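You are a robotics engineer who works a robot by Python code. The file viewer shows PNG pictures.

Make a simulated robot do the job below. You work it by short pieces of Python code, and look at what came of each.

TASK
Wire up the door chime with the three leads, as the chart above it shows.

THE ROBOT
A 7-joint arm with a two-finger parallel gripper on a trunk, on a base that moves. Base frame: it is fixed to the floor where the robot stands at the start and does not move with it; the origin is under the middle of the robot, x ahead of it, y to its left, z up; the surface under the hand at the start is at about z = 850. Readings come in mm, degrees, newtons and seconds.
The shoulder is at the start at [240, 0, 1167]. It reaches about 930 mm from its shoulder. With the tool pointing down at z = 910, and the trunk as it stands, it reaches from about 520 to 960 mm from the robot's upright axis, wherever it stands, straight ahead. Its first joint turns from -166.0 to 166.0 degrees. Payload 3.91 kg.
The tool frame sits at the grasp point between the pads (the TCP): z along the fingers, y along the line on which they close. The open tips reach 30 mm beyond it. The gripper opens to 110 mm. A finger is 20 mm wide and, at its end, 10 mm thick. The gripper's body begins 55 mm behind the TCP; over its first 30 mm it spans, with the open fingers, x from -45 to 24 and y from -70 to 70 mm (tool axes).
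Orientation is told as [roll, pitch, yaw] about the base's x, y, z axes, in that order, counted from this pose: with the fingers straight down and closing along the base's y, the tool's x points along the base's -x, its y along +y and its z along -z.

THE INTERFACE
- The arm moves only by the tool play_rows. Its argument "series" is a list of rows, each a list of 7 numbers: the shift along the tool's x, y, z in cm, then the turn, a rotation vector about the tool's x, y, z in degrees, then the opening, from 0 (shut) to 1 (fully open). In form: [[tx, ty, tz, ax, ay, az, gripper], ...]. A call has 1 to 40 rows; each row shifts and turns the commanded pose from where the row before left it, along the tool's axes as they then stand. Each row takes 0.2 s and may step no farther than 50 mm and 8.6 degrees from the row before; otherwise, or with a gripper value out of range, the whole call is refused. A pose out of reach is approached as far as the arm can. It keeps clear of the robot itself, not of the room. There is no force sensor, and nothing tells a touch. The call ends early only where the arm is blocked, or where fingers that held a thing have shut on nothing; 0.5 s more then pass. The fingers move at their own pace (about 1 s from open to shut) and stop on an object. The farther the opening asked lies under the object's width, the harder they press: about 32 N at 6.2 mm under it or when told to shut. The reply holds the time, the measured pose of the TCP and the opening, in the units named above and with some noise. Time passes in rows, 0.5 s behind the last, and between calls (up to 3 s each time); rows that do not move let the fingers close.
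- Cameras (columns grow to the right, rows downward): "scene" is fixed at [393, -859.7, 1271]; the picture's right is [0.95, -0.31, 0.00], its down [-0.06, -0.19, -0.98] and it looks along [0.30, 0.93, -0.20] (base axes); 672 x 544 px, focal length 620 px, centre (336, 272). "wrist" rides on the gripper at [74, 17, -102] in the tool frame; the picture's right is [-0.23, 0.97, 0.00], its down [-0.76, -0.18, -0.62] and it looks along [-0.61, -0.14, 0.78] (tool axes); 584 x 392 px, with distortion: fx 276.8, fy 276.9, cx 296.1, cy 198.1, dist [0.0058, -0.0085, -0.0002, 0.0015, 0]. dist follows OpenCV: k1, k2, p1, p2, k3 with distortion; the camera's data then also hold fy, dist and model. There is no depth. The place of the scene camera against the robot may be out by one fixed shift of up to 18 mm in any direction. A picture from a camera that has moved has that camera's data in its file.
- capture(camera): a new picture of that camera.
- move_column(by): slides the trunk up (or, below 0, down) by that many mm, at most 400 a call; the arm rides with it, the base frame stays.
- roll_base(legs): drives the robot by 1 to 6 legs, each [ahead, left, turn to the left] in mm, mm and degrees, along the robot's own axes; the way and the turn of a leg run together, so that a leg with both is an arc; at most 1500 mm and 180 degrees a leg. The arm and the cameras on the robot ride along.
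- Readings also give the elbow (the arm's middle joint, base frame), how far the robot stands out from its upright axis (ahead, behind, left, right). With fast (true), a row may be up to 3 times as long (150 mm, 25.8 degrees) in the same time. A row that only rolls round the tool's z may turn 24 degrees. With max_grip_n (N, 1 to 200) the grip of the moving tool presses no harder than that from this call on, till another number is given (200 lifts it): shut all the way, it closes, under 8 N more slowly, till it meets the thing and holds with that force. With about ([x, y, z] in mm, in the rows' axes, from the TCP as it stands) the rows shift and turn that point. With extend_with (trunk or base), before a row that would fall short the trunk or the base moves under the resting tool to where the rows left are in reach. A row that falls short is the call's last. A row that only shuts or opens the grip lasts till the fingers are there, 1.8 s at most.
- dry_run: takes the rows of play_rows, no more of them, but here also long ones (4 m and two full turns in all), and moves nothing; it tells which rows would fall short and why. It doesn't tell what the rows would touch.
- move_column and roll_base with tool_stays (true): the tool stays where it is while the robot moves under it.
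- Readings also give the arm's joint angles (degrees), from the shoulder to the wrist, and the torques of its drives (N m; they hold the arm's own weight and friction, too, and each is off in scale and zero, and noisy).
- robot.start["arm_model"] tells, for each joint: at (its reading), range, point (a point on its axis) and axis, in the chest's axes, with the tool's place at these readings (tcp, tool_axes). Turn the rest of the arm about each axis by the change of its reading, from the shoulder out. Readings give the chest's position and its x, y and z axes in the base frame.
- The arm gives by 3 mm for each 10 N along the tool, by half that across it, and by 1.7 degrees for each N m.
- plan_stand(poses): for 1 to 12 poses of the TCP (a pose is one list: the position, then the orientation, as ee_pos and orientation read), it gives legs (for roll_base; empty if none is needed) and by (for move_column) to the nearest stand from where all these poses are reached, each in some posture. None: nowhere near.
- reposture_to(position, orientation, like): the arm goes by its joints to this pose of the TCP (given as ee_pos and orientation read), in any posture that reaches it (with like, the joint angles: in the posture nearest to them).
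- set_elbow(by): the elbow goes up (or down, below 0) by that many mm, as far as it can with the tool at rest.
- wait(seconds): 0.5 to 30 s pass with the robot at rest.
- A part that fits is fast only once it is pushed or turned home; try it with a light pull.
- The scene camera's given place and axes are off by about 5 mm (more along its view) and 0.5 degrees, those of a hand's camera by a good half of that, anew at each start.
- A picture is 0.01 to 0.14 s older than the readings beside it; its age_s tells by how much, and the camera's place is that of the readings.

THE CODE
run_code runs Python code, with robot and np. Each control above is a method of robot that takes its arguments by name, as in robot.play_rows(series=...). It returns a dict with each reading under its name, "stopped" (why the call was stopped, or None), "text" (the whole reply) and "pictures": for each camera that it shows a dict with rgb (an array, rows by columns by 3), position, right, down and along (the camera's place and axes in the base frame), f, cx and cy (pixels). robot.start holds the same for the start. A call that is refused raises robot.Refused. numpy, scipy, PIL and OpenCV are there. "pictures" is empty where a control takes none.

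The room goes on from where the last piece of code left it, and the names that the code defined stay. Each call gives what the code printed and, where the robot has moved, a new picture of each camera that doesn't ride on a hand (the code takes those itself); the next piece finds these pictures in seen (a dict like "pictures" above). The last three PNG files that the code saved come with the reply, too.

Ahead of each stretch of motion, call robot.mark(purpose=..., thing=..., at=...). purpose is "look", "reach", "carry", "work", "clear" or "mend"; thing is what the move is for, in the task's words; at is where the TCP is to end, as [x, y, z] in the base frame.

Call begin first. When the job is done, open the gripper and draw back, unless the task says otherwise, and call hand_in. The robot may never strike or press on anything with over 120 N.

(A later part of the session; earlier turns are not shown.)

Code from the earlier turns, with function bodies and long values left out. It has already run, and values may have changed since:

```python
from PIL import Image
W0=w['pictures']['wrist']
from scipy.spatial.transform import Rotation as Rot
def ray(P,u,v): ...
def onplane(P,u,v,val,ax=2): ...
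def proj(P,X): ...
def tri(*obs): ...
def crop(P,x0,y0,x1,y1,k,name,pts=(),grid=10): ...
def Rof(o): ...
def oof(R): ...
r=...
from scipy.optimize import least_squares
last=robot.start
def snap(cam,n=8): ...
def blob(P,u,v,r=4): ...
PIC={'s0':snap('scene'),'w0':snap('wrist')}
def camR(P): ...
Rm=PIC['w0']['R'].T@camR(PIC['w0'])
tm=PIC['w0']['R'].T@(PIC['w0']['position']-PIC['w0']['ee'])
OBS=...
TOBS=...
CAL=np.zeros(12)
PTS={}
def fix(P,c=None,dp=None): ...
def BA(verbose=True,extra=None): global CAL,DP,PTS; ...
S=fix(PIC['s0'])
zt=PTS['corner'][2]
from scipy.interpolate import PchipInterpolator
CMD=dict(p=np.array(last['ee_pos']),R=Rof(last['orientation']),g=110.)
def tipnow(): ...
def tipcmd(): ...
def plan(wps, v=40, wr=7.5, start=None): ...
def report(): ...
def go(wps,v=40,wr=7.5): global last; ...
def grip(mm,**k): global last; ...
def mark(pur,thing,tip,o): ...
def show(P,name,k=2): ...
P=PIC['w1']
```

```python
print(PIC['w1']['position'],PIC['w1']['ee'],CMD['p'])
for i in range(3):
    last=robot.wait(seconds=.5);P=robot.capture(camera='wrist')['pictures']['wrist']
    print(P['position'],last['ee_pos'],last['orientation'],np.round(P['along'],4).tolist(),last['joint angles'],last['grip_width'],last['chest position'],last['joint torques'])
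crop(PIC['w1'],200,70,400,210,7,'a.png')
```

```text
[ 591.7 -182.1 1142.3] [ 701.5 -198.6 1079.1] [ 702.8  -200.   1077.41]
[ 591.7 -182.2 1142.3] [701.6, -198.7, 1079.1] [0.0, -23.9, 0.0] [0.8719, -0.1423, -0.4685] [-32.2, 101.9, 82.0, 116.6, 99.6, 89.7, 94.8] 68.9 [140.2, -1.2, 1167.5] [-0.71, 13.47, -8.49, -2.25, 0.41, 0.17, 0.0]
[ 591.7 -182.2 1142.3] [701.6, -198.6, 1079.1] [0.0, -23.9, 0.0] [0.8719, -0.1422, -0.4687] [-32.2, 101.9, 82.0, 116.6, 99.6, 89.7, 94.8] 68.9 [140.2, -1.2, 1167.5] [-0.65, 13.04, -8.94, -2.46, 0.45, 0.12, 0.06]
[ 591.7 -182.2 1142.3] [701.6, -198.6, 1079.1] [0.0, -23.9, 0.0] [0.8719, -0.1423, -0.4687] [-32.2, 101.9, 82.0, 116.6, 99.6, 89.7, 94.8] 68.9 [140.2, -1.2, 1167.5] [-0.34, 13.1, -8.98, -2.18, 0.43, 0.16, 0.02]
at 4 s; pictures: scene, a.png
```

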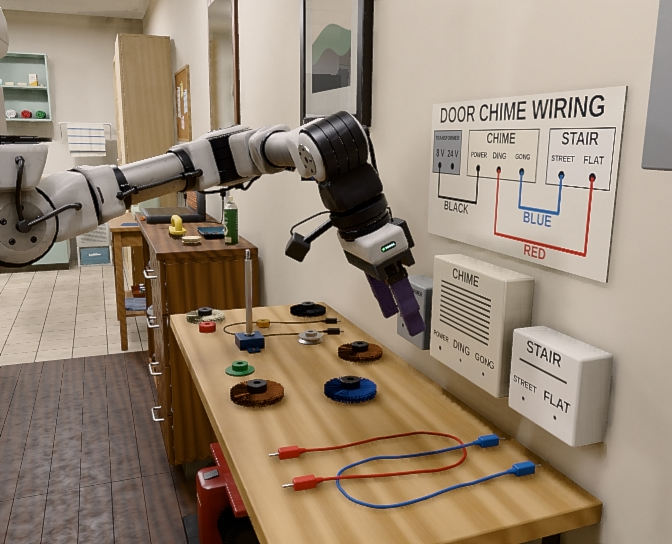

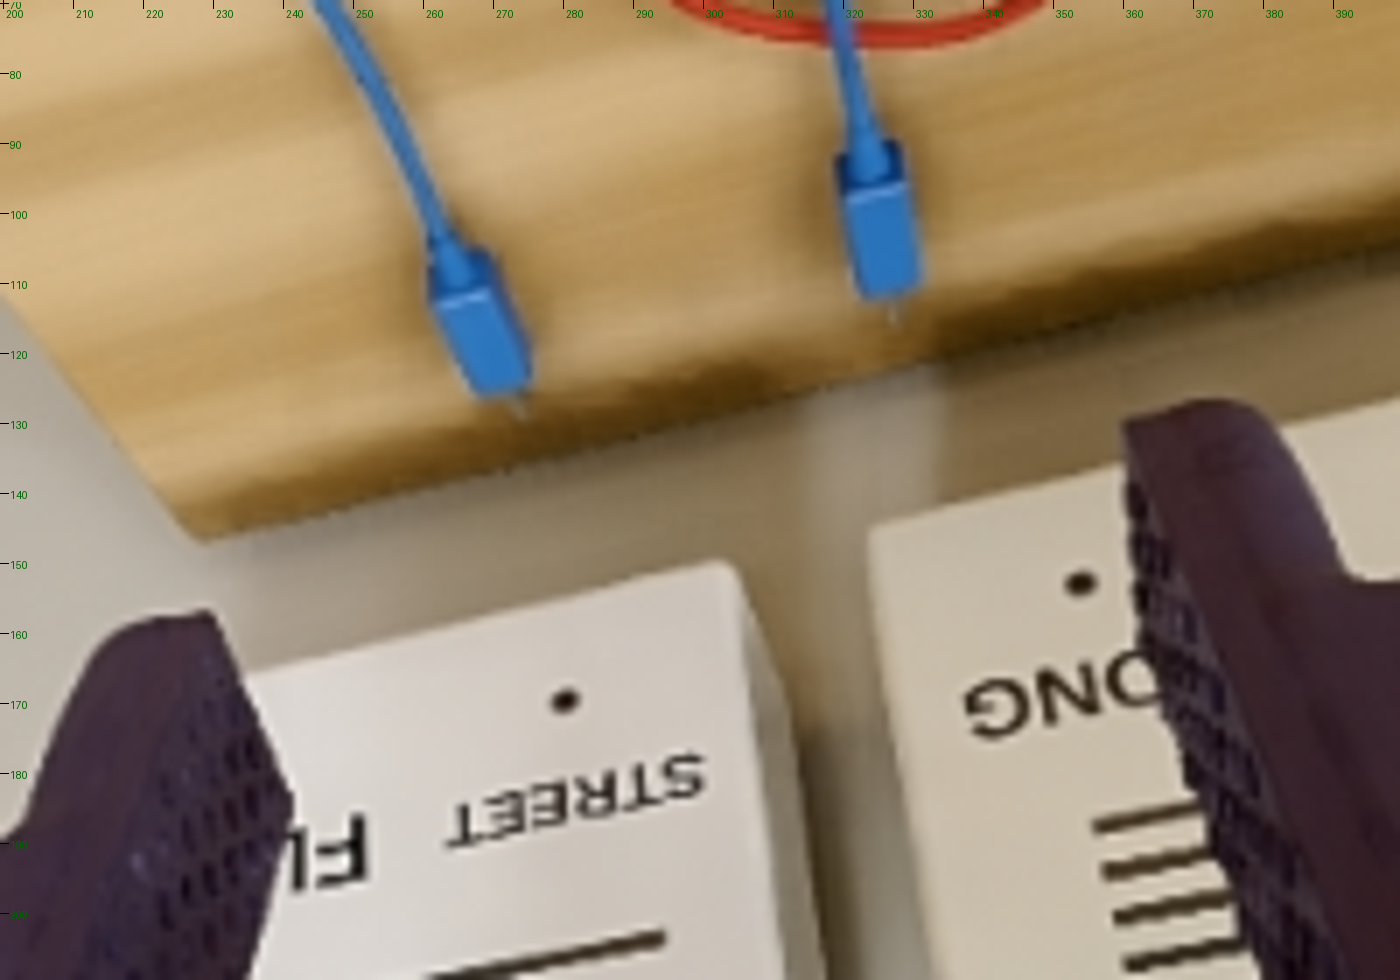

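```python
P=PIC['w1'];Rm=P['R'].T@camR(P);tm=P['R'].T@(P['position']-P['ee'])
def sethand(k):
    W=PIC['w'+k];R=camR(W)@Rm.T;ee=W['position']-R@tm
    for c in 'ws':
        Q=PIC[c+k];Q.setdefault('ee_read',Q['ee']);Q['ee']=ee;Q['R']=R
    print('hand by camera - reading',ee-W['ee_read'],'- cmd',ee-CMD['p'],oof(R))
def look(k):
    k=str(k);PIC['w'+k]=snap('wrist');PIC['s'+k]=snap('scene');PIC['w'+k]['cmd']=dict(CMD);sethand(k);return PIC['w'+k],PIC['s'+k]
sethand('0');sethand('1')
def addb(k,d,r=5,s=.25):
    for n,a in d.items(): OBS.append((k,n,*blob(PIC[k],*a,r),s))
def addp(k,d,s=.6):
    for n,a in d.items(): OBS.append((k,n,*a,s))
addb('w1',dict(street=(280,169.5),gong=(354,153),ding=(408,141)),4);addb('w1',dict(power=(465.5,128),v24=(555,107.5)),7)
addp('w1',dict(bAr=(324.3,96.2),bAf=(326.6,111.8),bBr=(265.4,111.4),bBf=(271.3,125.8),bAtip=(327.6,116),bBtip=(274.3,129.3)));addp('w1',dict(corner=(228,147.2)),1)
addp('w0',dict(bAr=(366,177.5),bAf=(366.7,187.7),bBr=(329.7,186.3),bBf=(331.2,195.7),bBtip=(332,198.3)))
addp('s0',dict(bAtip=(504.7,438),bBtip=(540.7,464.5)))
BA()
```

```text
hand by camera - reading [0.22 2.09 0.82] - cmd [-137.48  -59.61  177.71] [0.05 0.   0.16]
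hand by camera - reading [0. 0. 0.] - cmd [-1.3   1.4   1.69] [  0.  -23.9  -0. ]
 tool w0 (-10, -55, 30) [0.79 1.27]
 tool w0 (10, 55, 30) [-0.37 -1.31]
cost 20.484738446579136 40
[10.93 -0.68 -8.39 -0.22  0.33 -0.49  1.53 -0.93  0.75  0.3  -0.3  -0.06] 
 [2.63 2.64 4.08 0.2  0.22 0.16 0.52 0.53 0.64 0.17 0.15 0.16]
flat [ 866.3  -300.92  952.2 ] [2.31 1.06 1.66]
street [ 863.46 -241.32  952.11] [2.13 0.85 1.45]
gong [ 858.88 -152.74  952.54] [2.35 0.83 1.56]
ding [856.18 -93.69 952.61] [2.56 1.18 1.7 ]
v24 [848.55  47.94 953.56] [3.74 3.59 2.49]
v8 [847.14  95.44 952.74] [3.13 2.69 2.35]
power [852.56 -35.3  953.36] [2.99 1.94 1.96]
rAtip [ 556.76 -121.91  860.55] [1.29 1.63 2.52]
rBtip [ 556.99 -200.95  860.41] [1.21 1.45 2.49]
corner [ 917.24 -336.16  851.22] [2.9  1.73 2.43]
bAr [ 848.39 -173.65  864.67] [7.06 1.18 7.84]
bAf [ 876.45 -173.96  864.15] [7.22 1.23 7.32]
bBr [ 856.07 -253.7   859.4 ] [5.42 1.64 5.97]
bBf [ 882.92 -253.85  860.79] [5.8  1.64 5.86]
bAtip [ 888.82 -173.22  859.95] [2.82 1.28 2.3 ]
bBtip [ 891.39 -252.23  860.29] [2.62 1.22 2.16]
at 4 s; pictures: none, as the robot has not moved
```

```python
go([([824,-173.5,910],[0,-35,0],38)])
W,S=look(2);show(W,'a.png');crop(S,380,270,600,490,5,'b.png')
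```

```text
stopped None | tip [ 821.96 -174.42  910.9 ] cmd [ 824.  -173.5  910. ] ori [-0.1, -34.9, 0.1] w 37.1 
 q [-31.7, 91.2, 100.6, 107.2, 127.5, 73.2, 95.7] tq [0.17, 15.85, -10.04, -1.29, 0.44, 0.1, 0.06] elbow [565.8, 157.5, 1171.0] t 6.0
hand by camera - reading [ 0.09  1.58 -0.1 ] - cmd [-1.9   0.68  0.82] [ -0.05 -35.03   0.22]
at 6 s; pictures: scene, a.png, b.png
```

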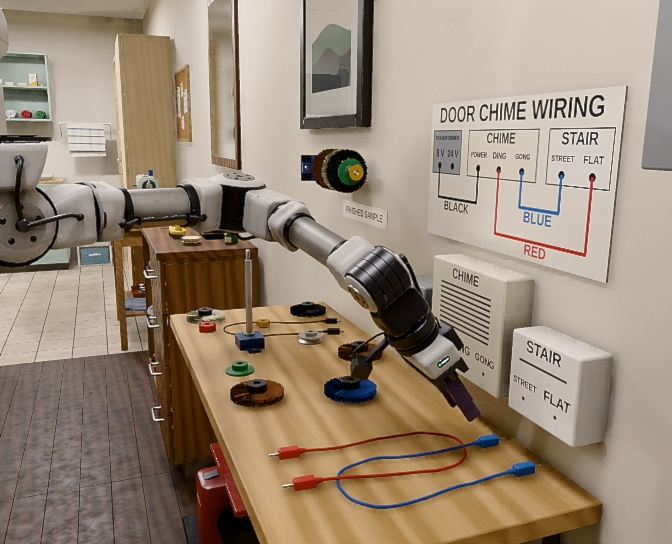

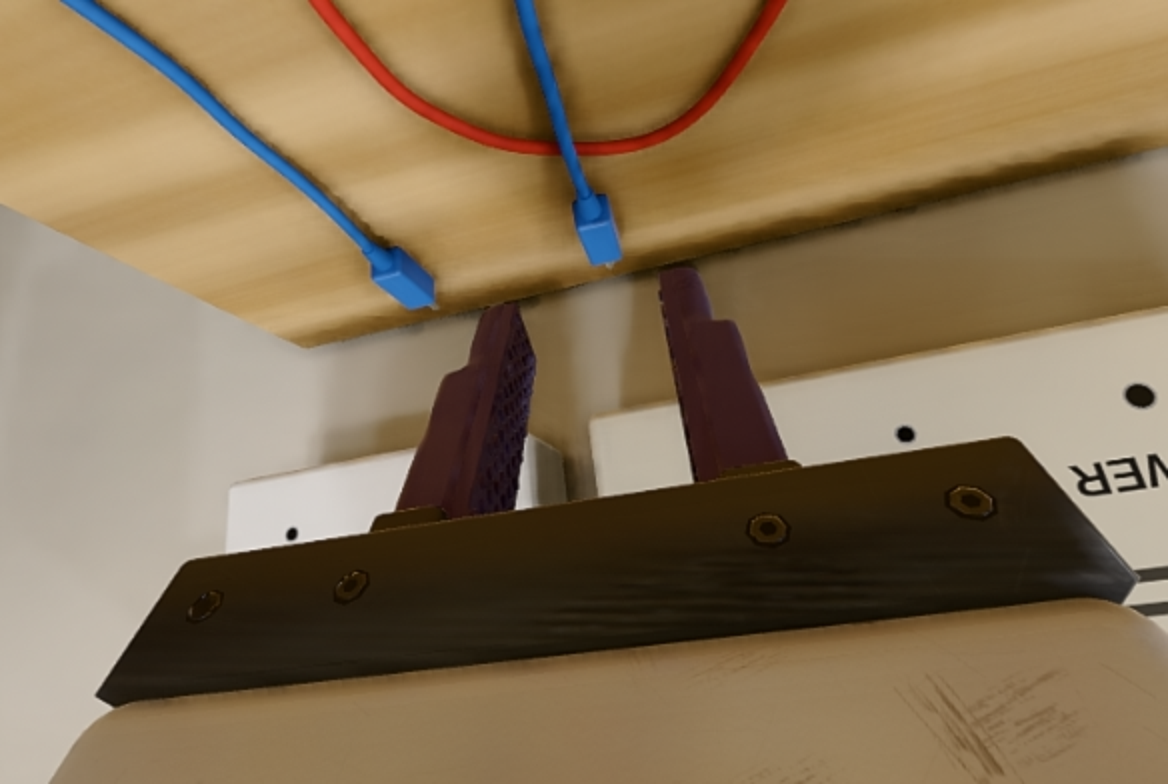

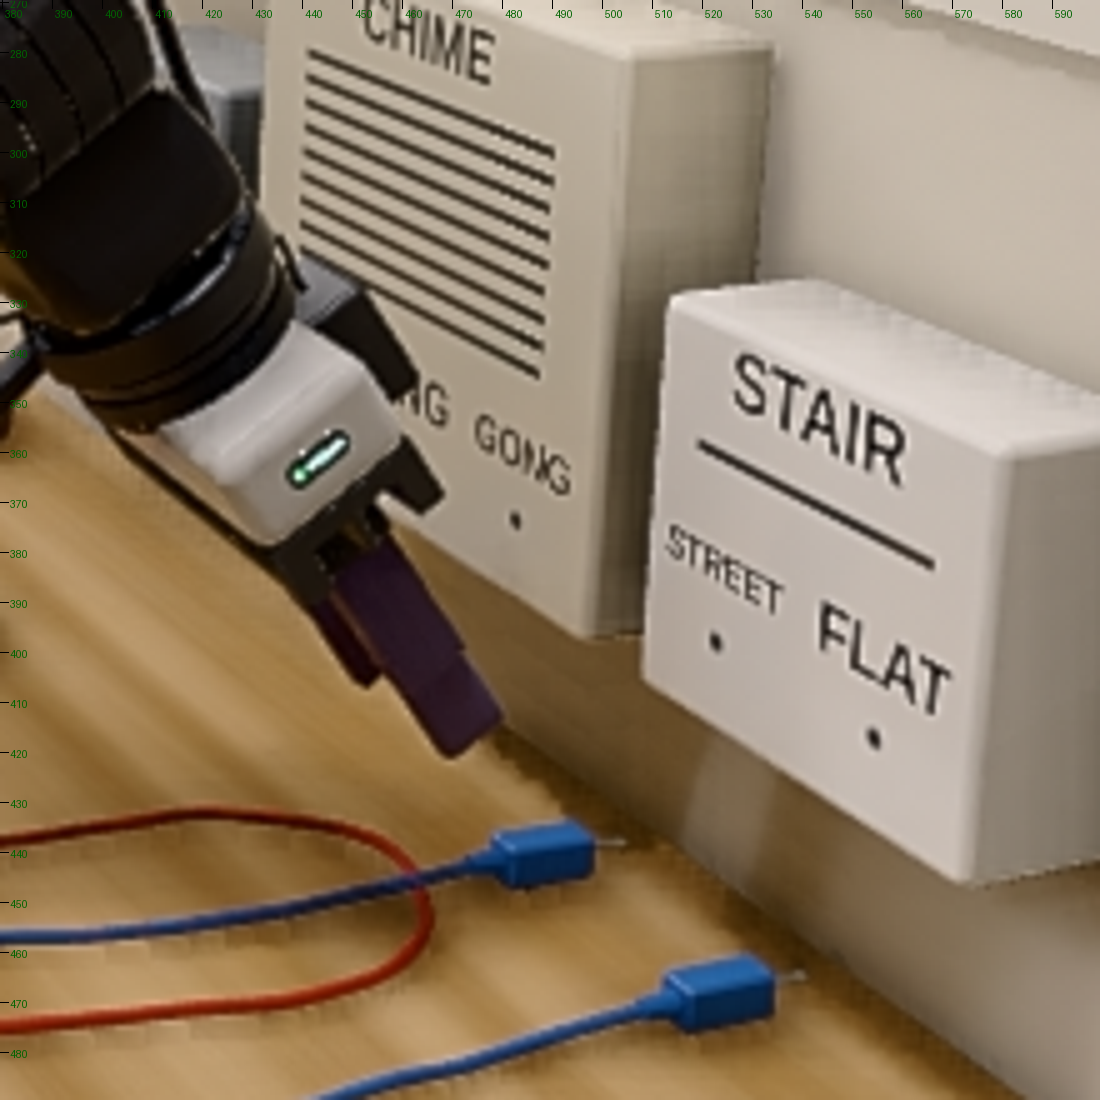

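```python
crop(W,170,85,370,195,7,'a.png');crop(W,275,85,325,145,16,'b.png',grid=5)
```

```text
at 6 s; pictures: a.png, b.png
```

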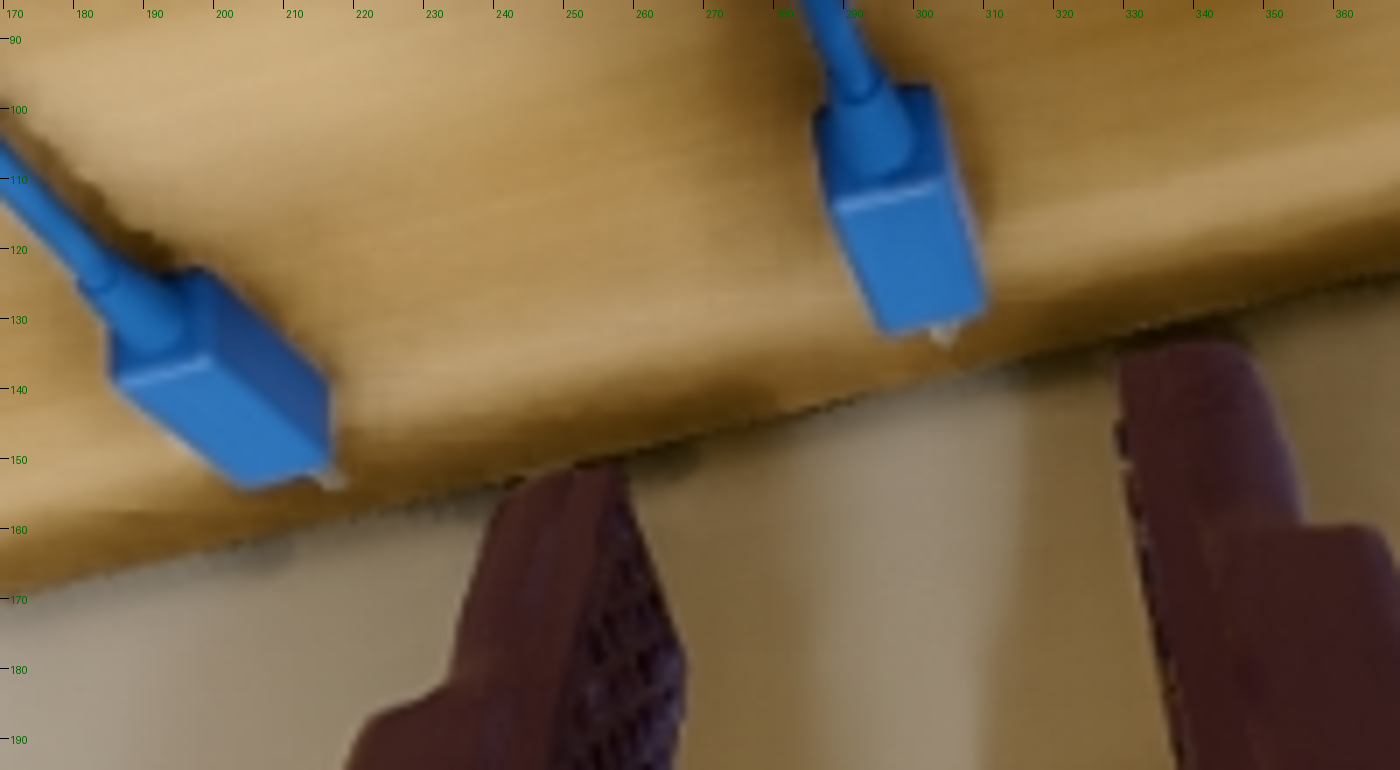

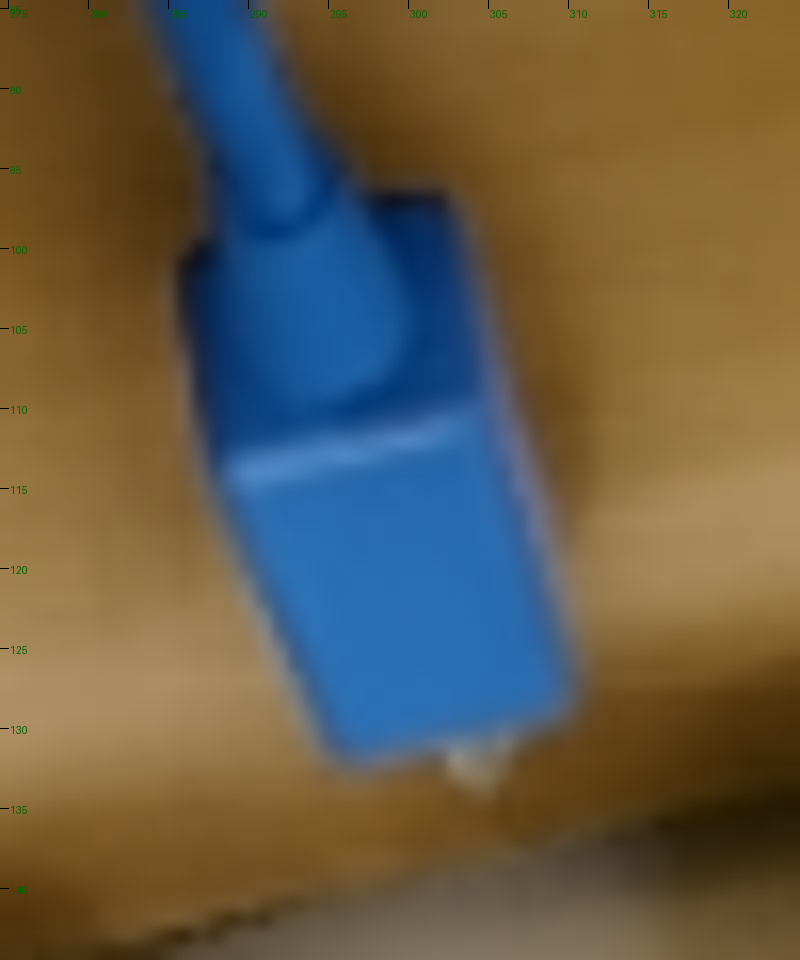

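```python
addb('w2',dict(flat=(145.7,266.7)),6);addb('w2',dict(ding=(452.5,217)),8);addb('w2',dict(power=(569.5,197.5)),11)
addp('w2',dict(bAr=(296.3,112.4),bAf=(302.6,131.2),bBr=(192.8,137.8),bBf=(210.3,153),bAtip=(304.8,133),bBtip=(217.8,153.5),bAb=(294,98),bBb=(191.6,124.3)),.5);addp('w2',dict(corner=(153,173.7)),1)
addp('w1',dict(bAb=(323.5,90.3),bBb=(265,106)))
h=37.1/2;TOBS+=[('w2',(10,-h,30),257.7,150.3,1),('w2',(-10,-h,30),267.8,179,1),('w2',(10,h,30),328.8,135.5,1),('s2',(-10,-h-9,30),480.3,413.2,1),('s2',(10,-h-9,30),469.5,421.5,1)]
h=68.9/2;TOBS+=[('w1',(10,-h,30),229.6,156.3,1),('w1',(-10,-h,30),241.7,184,1),('w1',(10,h,30),359.8,129.3,1)]
BA()
AM=robot.start['arm_model']
def FK(q,chest=None,axes=None):
    R=np.eye(3);t=np.zeros(3);pts=[]
    for a0,a,pt,ax in zip(AM['at'],q,AM['point'],AM['axis']):
        pt=np.array(pt);pts.append(R@pt+t);Rj=Rot.from_rotvec(np.radians(a-a0)*np.array(ax)/np.linalg.norm(ax)).as_matrix();t=t+R@(pt-Rj@pt);R=R@Rj
    c=np.array(last['chest position'] if chest is None else chest);A=np.array(last['chest axes'] if axes is None else axes).T
    return A@(R@np.array(AM['tcp'])+t)+c,A@R@np.array(AM['tool_axes']).T,np.array(pts)@A.T+c
f=FK(last['joint angles']);print('FK-cmd',f[0]-CMD['p'],oof(f[1]))
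f=FK([-32.2, 101.9, 81.95, 116.65, 99.6, 89.7, 94.8]);print('FK-cmd',f[0]-[702.8,-200,1077.41],oof(f[1]))
```

```text
big s0 flat [ 0.09 -0.65]
 big w0 flat [0.36 0.46]
 tool w0 (-10, -55, 30) [0.57 1.51]
 tool w0 (10, 55, 30) [ 0.14 -1.54]
 tool w2 (-10, -18.55, 30) [1.08 1.35]
 tool w2 (10, 18.55, 30) [-1.45 -0.35]
 tool s2 (10, -27.55, 30) [-0.62  1.43]
 tool w1 (-10, -34.45, 30) [0.97 1.53]
 tool w1 (10, 34.45, 30) [-1.06 -0.93]
cost 68.10993486628743 78
[ 6.65 -5.56 -6.84 -0.61  0.7  -0.55  0.64 -1.14  1.22  0.24 -0.02  0.07] 
 [1.93 2.06 2.05 0.15 0.15 0.12 0.31 0.34 0.5  0.1  0.09 0.14]
flat [ 869.18 -299.32  951.76] [0.66 0.57 0.52]
street [ 865.74 -240.42  950.77] [0.76 0.45 0.57]
gong [ 861.98 -151.21  950.57] [0.8  0.47 0.58]
ding [860.22 -91.19 949.89] [0.76 0.46 0.45]
v24 [856.04  56.35 948.32] [1.55 1.52 1.17]
v8 [853.88 102.54 947.53] [1.38 1.48 1.39]
power [857.8  -30.98 949.71] [0.82 0.65 0.54]
rAtip [ 558.31 -120.1   858.59] [0.82 1.34 1.5 ]
rBtip [ 558.25 -199.58  859.15] [0.79 1.23 1.44]
corner [ 921.08 -334.75  848.34] [1.28 0.95 1.13]
bAr [ 850.81 -171.92  862.76] [2.13 0.5  1.63]
bAf [ 880.46 -172.06  860.76] [2.28 0.54 1.57]
bBr [ 855.09 -251.89  861.25] [1.62 0.92 1.27]
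bBf [ 883.88 -252.47  860.3 ] [1.84 0.93 1.32]
bAtip [ 892.61 -171.39  856.12] [1.16 0.55 0.82]
bBtip [ 894.81 -250.72  856.65] [0.98 0.6  0.76]
bAb [ 852.04 -171.96  850.09] [3.   0.55 2.42]
bBb [ 855.34 -252.68  849.38] [2.23 1.24 1.81]
FK-cmd [-2.49 -0.83  1.31] [ -0.01 -35.02   0.08]
FK-cmd [-1.79  1.33  3.12] [ -0.05 -23.92   0.  ]
at 6 s; pictures: none, as the robot has not moved
```

```python
TOBS=[(k,(np.sign(t[0])*9.3,t[1],t[2]) if k[0]=='w' else t,u,v,s) for k,t,u,v,s in TOBS]
SK=['flat','street','gong','ding','power','v24','v8']
def ex(X):
    Z=np.array([X[n][2] for n in SK]);r=list((Z-Z.mean())/.1)
    r+=[(X['rAtip'][2]-X['rBtip'][2])/.2,(X['bAtip'][2]-X['bBtip'][2])/.2,(X['rAtip'][2]-X['bAtip'][2])/1]
    T=np.array([X[n][2] for n in('bAr','bAf','bBr','bBf')]);r+=list((T-T.mean())/.3)
    return r
BA(extra=ex)
sv={k:dict(P) for k,P in PIC.items()};CALa=CAL.copy()
oris={'0':[0,0,.1],'1':[0,-23.9,0],'2':[-.1,-34.9,.1]}
for k,o in oris.items():
    for c in 'ws':
        P=PIC[c+k];P['ee']=P['ee_read'];P['R']=Rof(o)
    P=PIC['w'+k];P['position']=P['ee']+P['R']@tm;P['right'],P['down'],P['along']=(P['R']@Rm).T
print('------ by reading');BA(extra=ex)
for k in sv: PIC[k].update(sv[k])
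```

```text
big s0 flat [ 0.09 -0.49]
 big w0 flat [0.3  0.51]
 big w2 flat [-0.22 -0.57]
 tool w0 (np.float64(9.3), -55, 30) [0.03 1.2 ]
 tool w0 (np.float64(9.3), 55, 30) [ 0.07 -1.38]
 tool w0 (np.float64(-9.3), 55, 30) [ 0.22 -1.95]
 tool w2 (np.float64(9.3), 18.55, 30) [-1.34  0.2 ]
 tool s2 (10, -27.55, 30) [-0.74  1.4 ]
 tool w1 (np.float64(9.3), 34.45, 30) [-1.02 -0.55]
cost 76.01805689896415 92
[ 6.38 -0.43 -9.53 -0.22  0.73 -0.47  0.46 -0.7   1.54  0.34  0.    0.41] 
 [1.68 1.22 1.56 0.08 0.12 0.09 0.3  0.32 0.49 0.09 0.09 0.07]
flat [ 869.56 -299.62  950.8 ] [0.64 0.52 0.39]
street [ 865.9  -240.57  950.7 ] [0.67 0.45 0.4 ]
gong [ 862.47 -151.24  950.74] [0.68 0.45 0.4 ]
ding [860.44 -91.43 950.68] [0.72 0.44 0.39]
v24 [855.62  55.05 950.73] [0.95 0.87 0.4 ]
v8 [853.44 100.7  950.72] [1.01 0.93 0.4 ]
power [858.31 -31.12 950.75] [0.8  0.63 0.39]
rAtip [ 558.88 -117.8   857.34] [0.78 1.03 0.9 ]
rBtip [ 558.63 -197.48  857.36] [0.75 0.98 0.91]
corner [ 921.49 -334.54  847.16] [1.27 0.92 1.04]
bAr [ 853.6  -171.65  860.89] [1.25 0.46 0.9 ]
bAf [ 880.81 -171.67  860.81] [1.4  0.51 0.89]
bBr [ 855.3  -251.47  860.81] [1.19 0.72 0.88]
bBf [ 882.9  -251.58  860.75] [1.35 0.75 0.88]
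bAtip [ 892.87 -170.98  856.29] [1.01 0.52 0.64]
bBtip [ 895.07 -250.37  856.26] [0.93 0.57 0.64]
bAb [ 852.55 -171.46  850.02] [3.01 0.51 2.43]
bBb [ 855.68 -252.24  848.83] [2.23 1.23 1.82]
------ by reading
 big s0 flat [ 0.12 -0.48]
 big w0 flat [0.32 0.5 ]
 big w2 flat [-0.23 -0.66]
 big w2 bBtip [0.14 0.8 ]
 tool w0 (np.float64(9.3), -55, 30) [-0.02  1.17]
 tool w0 (np.float64(9.3), 55, 30) [ 0.13 -1.28]
 tool w0 (np.float64(-9.3), 55, 30) [ 0.23 -1.87]
 tool w2 (np.float64(9.3), 18.55, 30) [-1.29  0.24]
 tool s2 (10, -27.55, 30) [-0.76  1.45]
cost 79.71291412473238 92
[ 7.08  0.89 -9.93 -0.18  0.71 -0.54  0.29 -0.88  1.56  0.28  0.07  0.39] 
 [1.67 1.21 1.56 0.08 0.12 0.09 0.3  0.32 0.49 0.09 0.09 0.07]
flat [ 869.44 -300.9   950.82] [0.64 0.52 0.39]
street [ 865.9 -241.7  950.7] [0.67 0.45 0.4 ]
gong [ 862.42 -152.39  950.74] [0.68 0.45 0.4 ]
ding [860.34 -92.68 950.68] [0.72 0.44 0.39]
v24 [855.39  53.6  950.73] [0.95 0.87 0.4 ]
v8 [853.21  99.13 950.73] [1.01 0.93 0.4 ]
power [858.23 -32.41 950.74] [0.8  0.63 0.39]
rAtip [ 559.1  -119.58  857.27] [0.78 1.03 0.9 ]
rBtip [ 558.9  -199.17  857.29] [0.74 0.98 0.91]
corner [ 921.26 -335.79  847.38] [1.27 0.92 1.03]
bAr [ 853.66 -172.92  860.81] [1.25 0.46 0.9 ]
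bAf [ 880.87 -172.96  860.73] [1.4  0.51 0.9 ]
bBr [ 855.34 -252.83  860.74] [1.19 0.72 0.88]
bBf [ 882.95 -252.95  860.68] [1.35 0.75 0.89]
bAtip [ 892.76 -172.26  856.33] [1.01 0.52 0.64]
bBtip [ 894.97 -251.66  856.31] [0.93 0.57 0.64]
bAb [ 852.75 -172.75  849.8 ] [3.03 0.51 2.45]
bBb [ 855.48 -253.49  848.94] [2.24 1.23 1.82]
at 6 s; pictures: none, as the robot has not moved
```

```python
BA(False,ex)
go([([868.5,-172.2,855.8],[0,-35,0],38)],v=22)
W,S=look(3);crop(W,200,100,400,240,6,'a.png');crop(S,420,320,600,490,5,'b.png')
```

```text
stopped None | tip [ 868.36 -173.15  857.8 ] cmd [ 868.5 -172.2  855.8] ori [-0.1, -34.9, 0.0] w 37.1 
 q [-28.2, 86.5, 104.0, 95.7, 130.6, 66.7, 99.9] tq [-1.34, 16.2, -9.76, -0.34, 0.71, 0.1, -0.02] elbow [575.4, 141.5, 1137.9] t 7.7
hand by camera - reading [-0.9   1.56 -0.12] - cmd [-0.99  0.66  1.91] [ -0.03 -35.07   0.15]
at 8 s; pictures: scene, a.png, b.png
```

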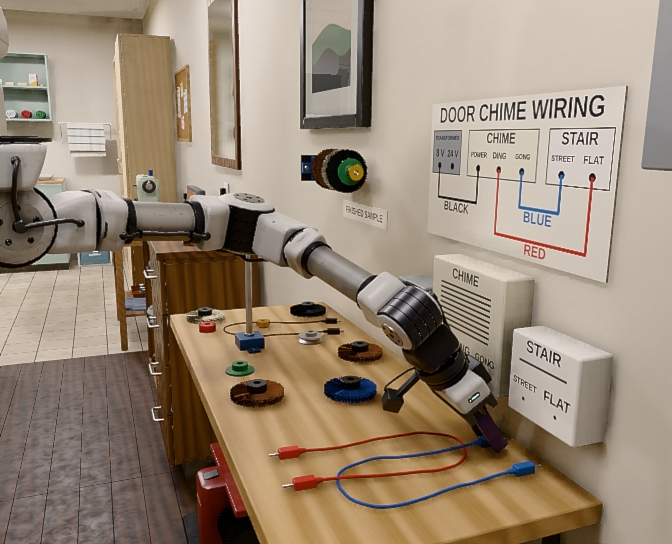

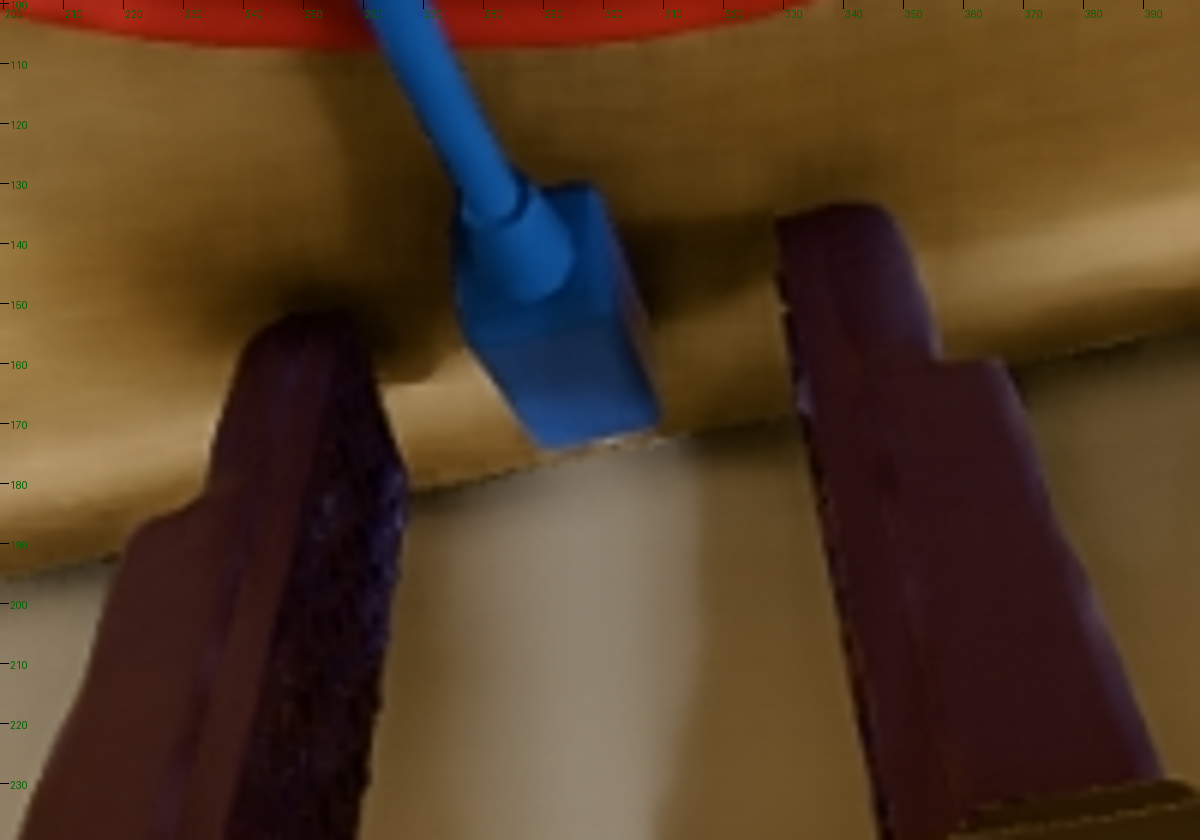

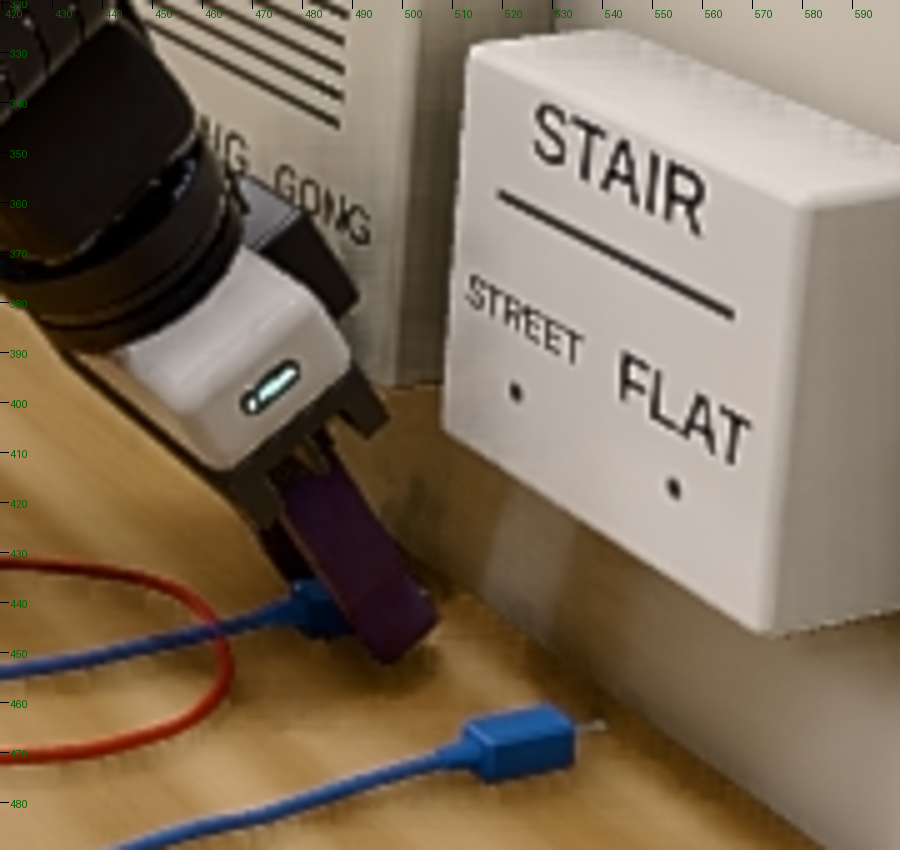

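```python
addp('w3',dict(bAb=(286.3,131.8),bAr=(288.5,153.5),bAf=(299,172.7)),.6)
TOBS+=[('s3',(-10,-18.5-9,30),508.3,443.8,1),('s3',(10,-18.5-9,30),497.8,453,1)]
BA(True,ex)
print('tip',W['ee']+30*W['R'][:,2])
def boxpts(c,R,L=28,Wd=12,H=12): return np.array([c+R@np.array([a*L/2,b*Wd/2,d*H/2]) for a in(-1,1) for b in(-1,1) for d in(-1,1)])
def bright(P,g=.6): return dict(P,rgb=(255*(P['flt']/255)**g).astype(np.uint8))
c=(PTS['bAr']+PTS['bAf'])/2-[0,0,5.7]
crop(bright(W),250,115,340,190,12,'a.png',[proj(fix(W),x) for x in boxpts(c,np.eye(3))],5)
```

```text
big s0 flat [ 0.15 -0.56]
 big w0 flat [0.37 0.49]
 big w2 flat [-0.25 -0.64]
 big w2 bBtip [0.01 0.75]
 tool w0 (np.float64(9.3), -55, 30) [0.31 1.25]
 tool w0 (np.float64(9.3), 55, 30) [-0.26 -1.24]
 tool w0 (np.float64(-9.3), 55, 30) [-0.03 -1.86]
 tool w2 (np.float64(9.3), 18.55, 30) [-1.49  0.31]
 tool s2 (10, -27.55, 30) [-0.18  1.34]
 tool w1 (np.float64(9.3), -34.45, 30) [0.68 1.01]
 tool w1 (np.float64(9.3), 34.45, 30) [-1.25 -0.42]
 tool s3 (-10, -27.5, 30) [-1.8  0.5]
 tool s3 (10, -27.5, 30) [-2.06  0.72]
cost 94.96289583003883 102
[ 6.16 -0.92 -8.57 -0.25  0.73 -0.37  0.75 -0.45  1.2   0.43 -0.1   0.39] 
 [1.67 1.21 1.45 0.08 0.12 0.09 0.28 0.3  0.48 0.08 0.08 0.07]
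flat [ 868.54 -299.75  950.88] [0.57 0.46 0.34]
street [ 864.86 -240.84  950.78] [0.6  0.4  0.35]
gong [ 861.47 -151.65  950.81] [0.62 0.4  0.35]
ding [859.46 -91.98 950.75] [0.66 0.39 0.34]
v24 [854.68  54.05 950.8 ] [0.9  0.8  0.35]
v8 [852.5   99.86 950.8 ] [0.98 0.86 0.35]
power [857.4  -31.91 950.81] [0.75 0.57 0.34]
rAtip [ 558.18 -118.02  857.92] [0.75 1.02 0.85]
rBtip [ 557.89 -197.6   857.95] [0.71 0.98 0.86]
corner [ 920.04 -334.76  847.39] [1.2  0.87 0.99]
bAr [ 852.19 -172.3   861.44] [1.13 0.35 0.71]
bAf [ 879.26 -172.13  861.3 ] [1.3  0.38 0.7 ]
bBr [ 853.95 -251.58  861.29] [1.09 0.66 0.71]
bBf [ 881.39 -251.73  861.23] [1.24 0.69 0.71]
bAtip [ 891.57 -171.41  856.58] [0.93 0.47 0.57]
bBtip [ 893.75 -250.65  856.55] [0.85 0.52 0.57]
bAb [ 851.98 -171.99  849.77] [2.12 0.41 1.49]
bBb [ 854.65 -252.53  849.04] [2.21 1.21 1.79]
tip [ 867.54 -171.51  857.73]
at 8 s; pictures: a.png
```

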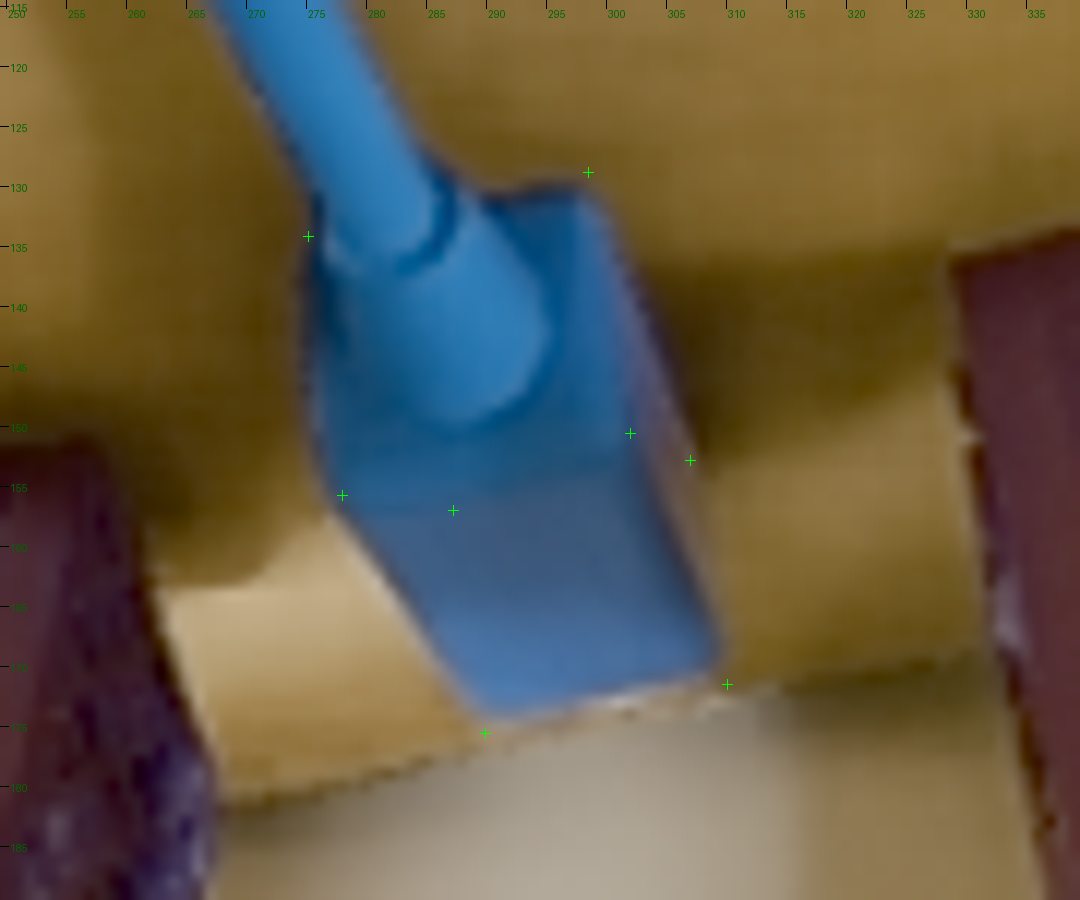

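```python
def go_close(tip,o):
    global last
    rows,end=plan([(tip,o,CMD['g'])],22)
    last=robot.play_rows(series=rows+[[0]*7]);CMD.update(end);CMD['g']=0;report()
go_close([868.3,-172.5,854.8],[0,-35,0])
W,S=look(4);crop(bright(W),240,110,350,200,10,'a.png',grid=5)
```

```text
stopped None | tip [ 868.65 -172.37  856.26] cmd [ 868.3 -172.5  854.8] ori [0.0, -35.1, 0.1] w 11.7 
 q [-28.2, 86.4, 104.1, 95.6, 130.8, 66.6, 99.8] tq [-0.57, 16.3, -9.14, -0.46, 0.5, 0.1, 0.03] elbow [572.9, 141.0, 1135.8] t 8.7
hand by camera - reading [ 1.17  0.18 -0.42] - cmd [1.48 0.28 1.  ] [  0.01 -35.03   0.13]
at 9 s; pictures: scene, a.png
```

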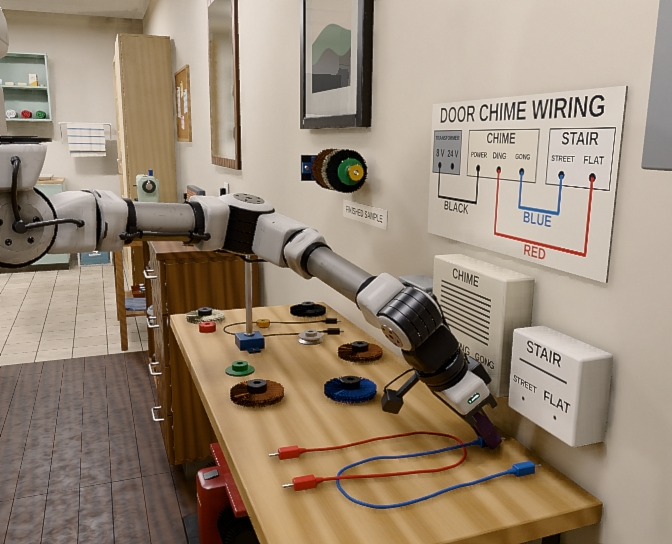

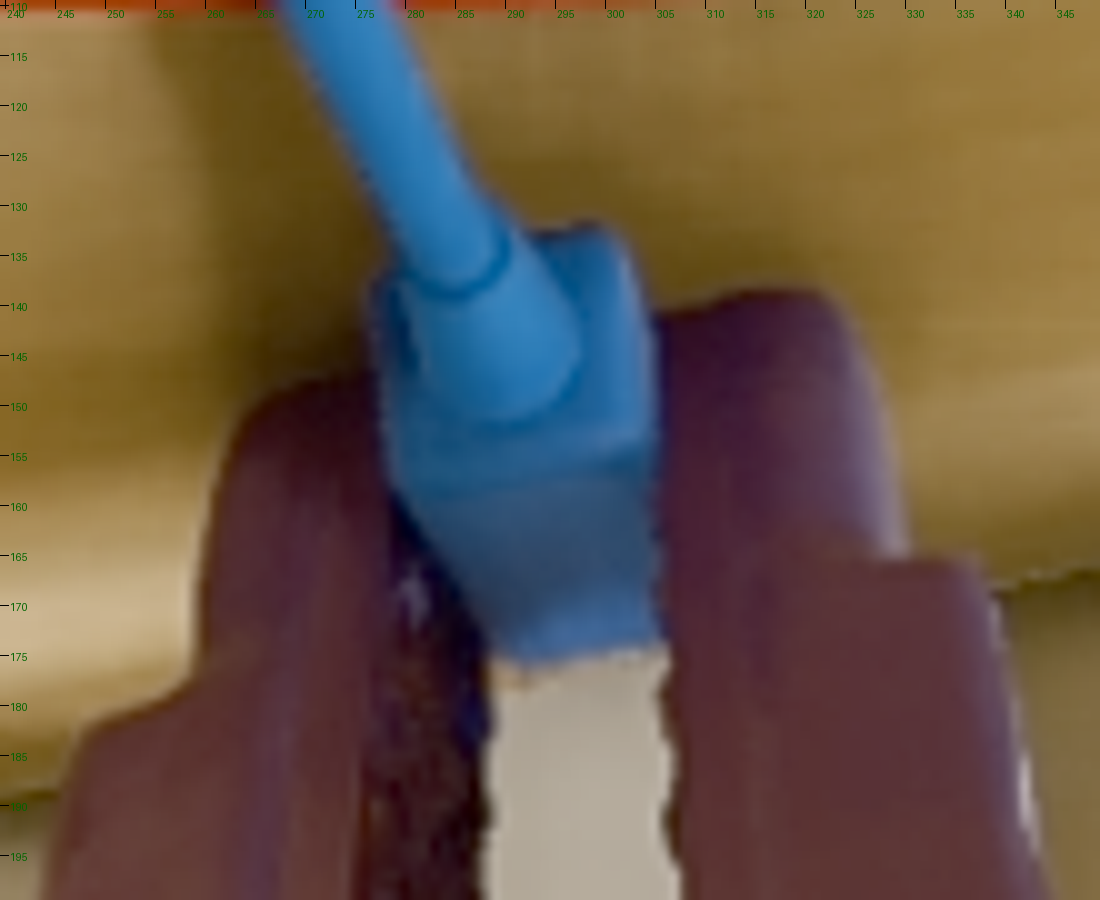

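```python
print(FK([-28.2, 86.5, 104.0, 95.7, 130.6, 66.7, 99.9])[0]-PIC['w3']['cmd']['p'],FK(last['joint angles'])[0]-CMD['p'])
YW=2.4;nrm=np.array([np.cos(np.radians(YW)),np.sin(np.radians(YW)),0]);lat=np.array([-nrm[1],nrm[0],0])
H=PTS['gong'];O=[0,-35,YW]
mark('carry','blue lead, first plug, to CHIME GONG',H-11*nrm,O)
go([([843,-171,886],[0,-35,0],0),([820,-161,925],[0,-35,1.5],0),(H-38*nrm+3*lat+[0,0,-1.5],O,0)],v=28)
W,S=look(5);show(W,'a.png');crop(bright(W),240,110,350,200,10,'b.png',grid=5);crop(S,440,340,520,410,12,'c.png',grid=5)
print(FK(last['joint angles'])[0]-CMD['p'])
```

```text
[-0.18  0.67  1.61] [0.51 1.41 1.45]
stopped None | tip [ 823.15 -151.63  949.7 ] cmd [ 823.38 -150.24  949.31] ori [-0.1, -34.9, 2.4] w 11.7 
 q [-34.9, 95.4, 96.3, 109.2, 122.0, 75.8, 96.9] tq [0.01, 15.46, -9.29, -1.53, 0.74, 0.1, 0.03] elbow [554.7, 177.4, 1188.7] t 10.6
hand by camera - reading [-1.34  0.13  0.25] - cmd [-1.53 -1.21  0.66] [ -0.05 -34.77   2.54]
[-1.51 -0.25  1.84]
at 11 s; pictures: scene, a.png, b.png, c.png
```

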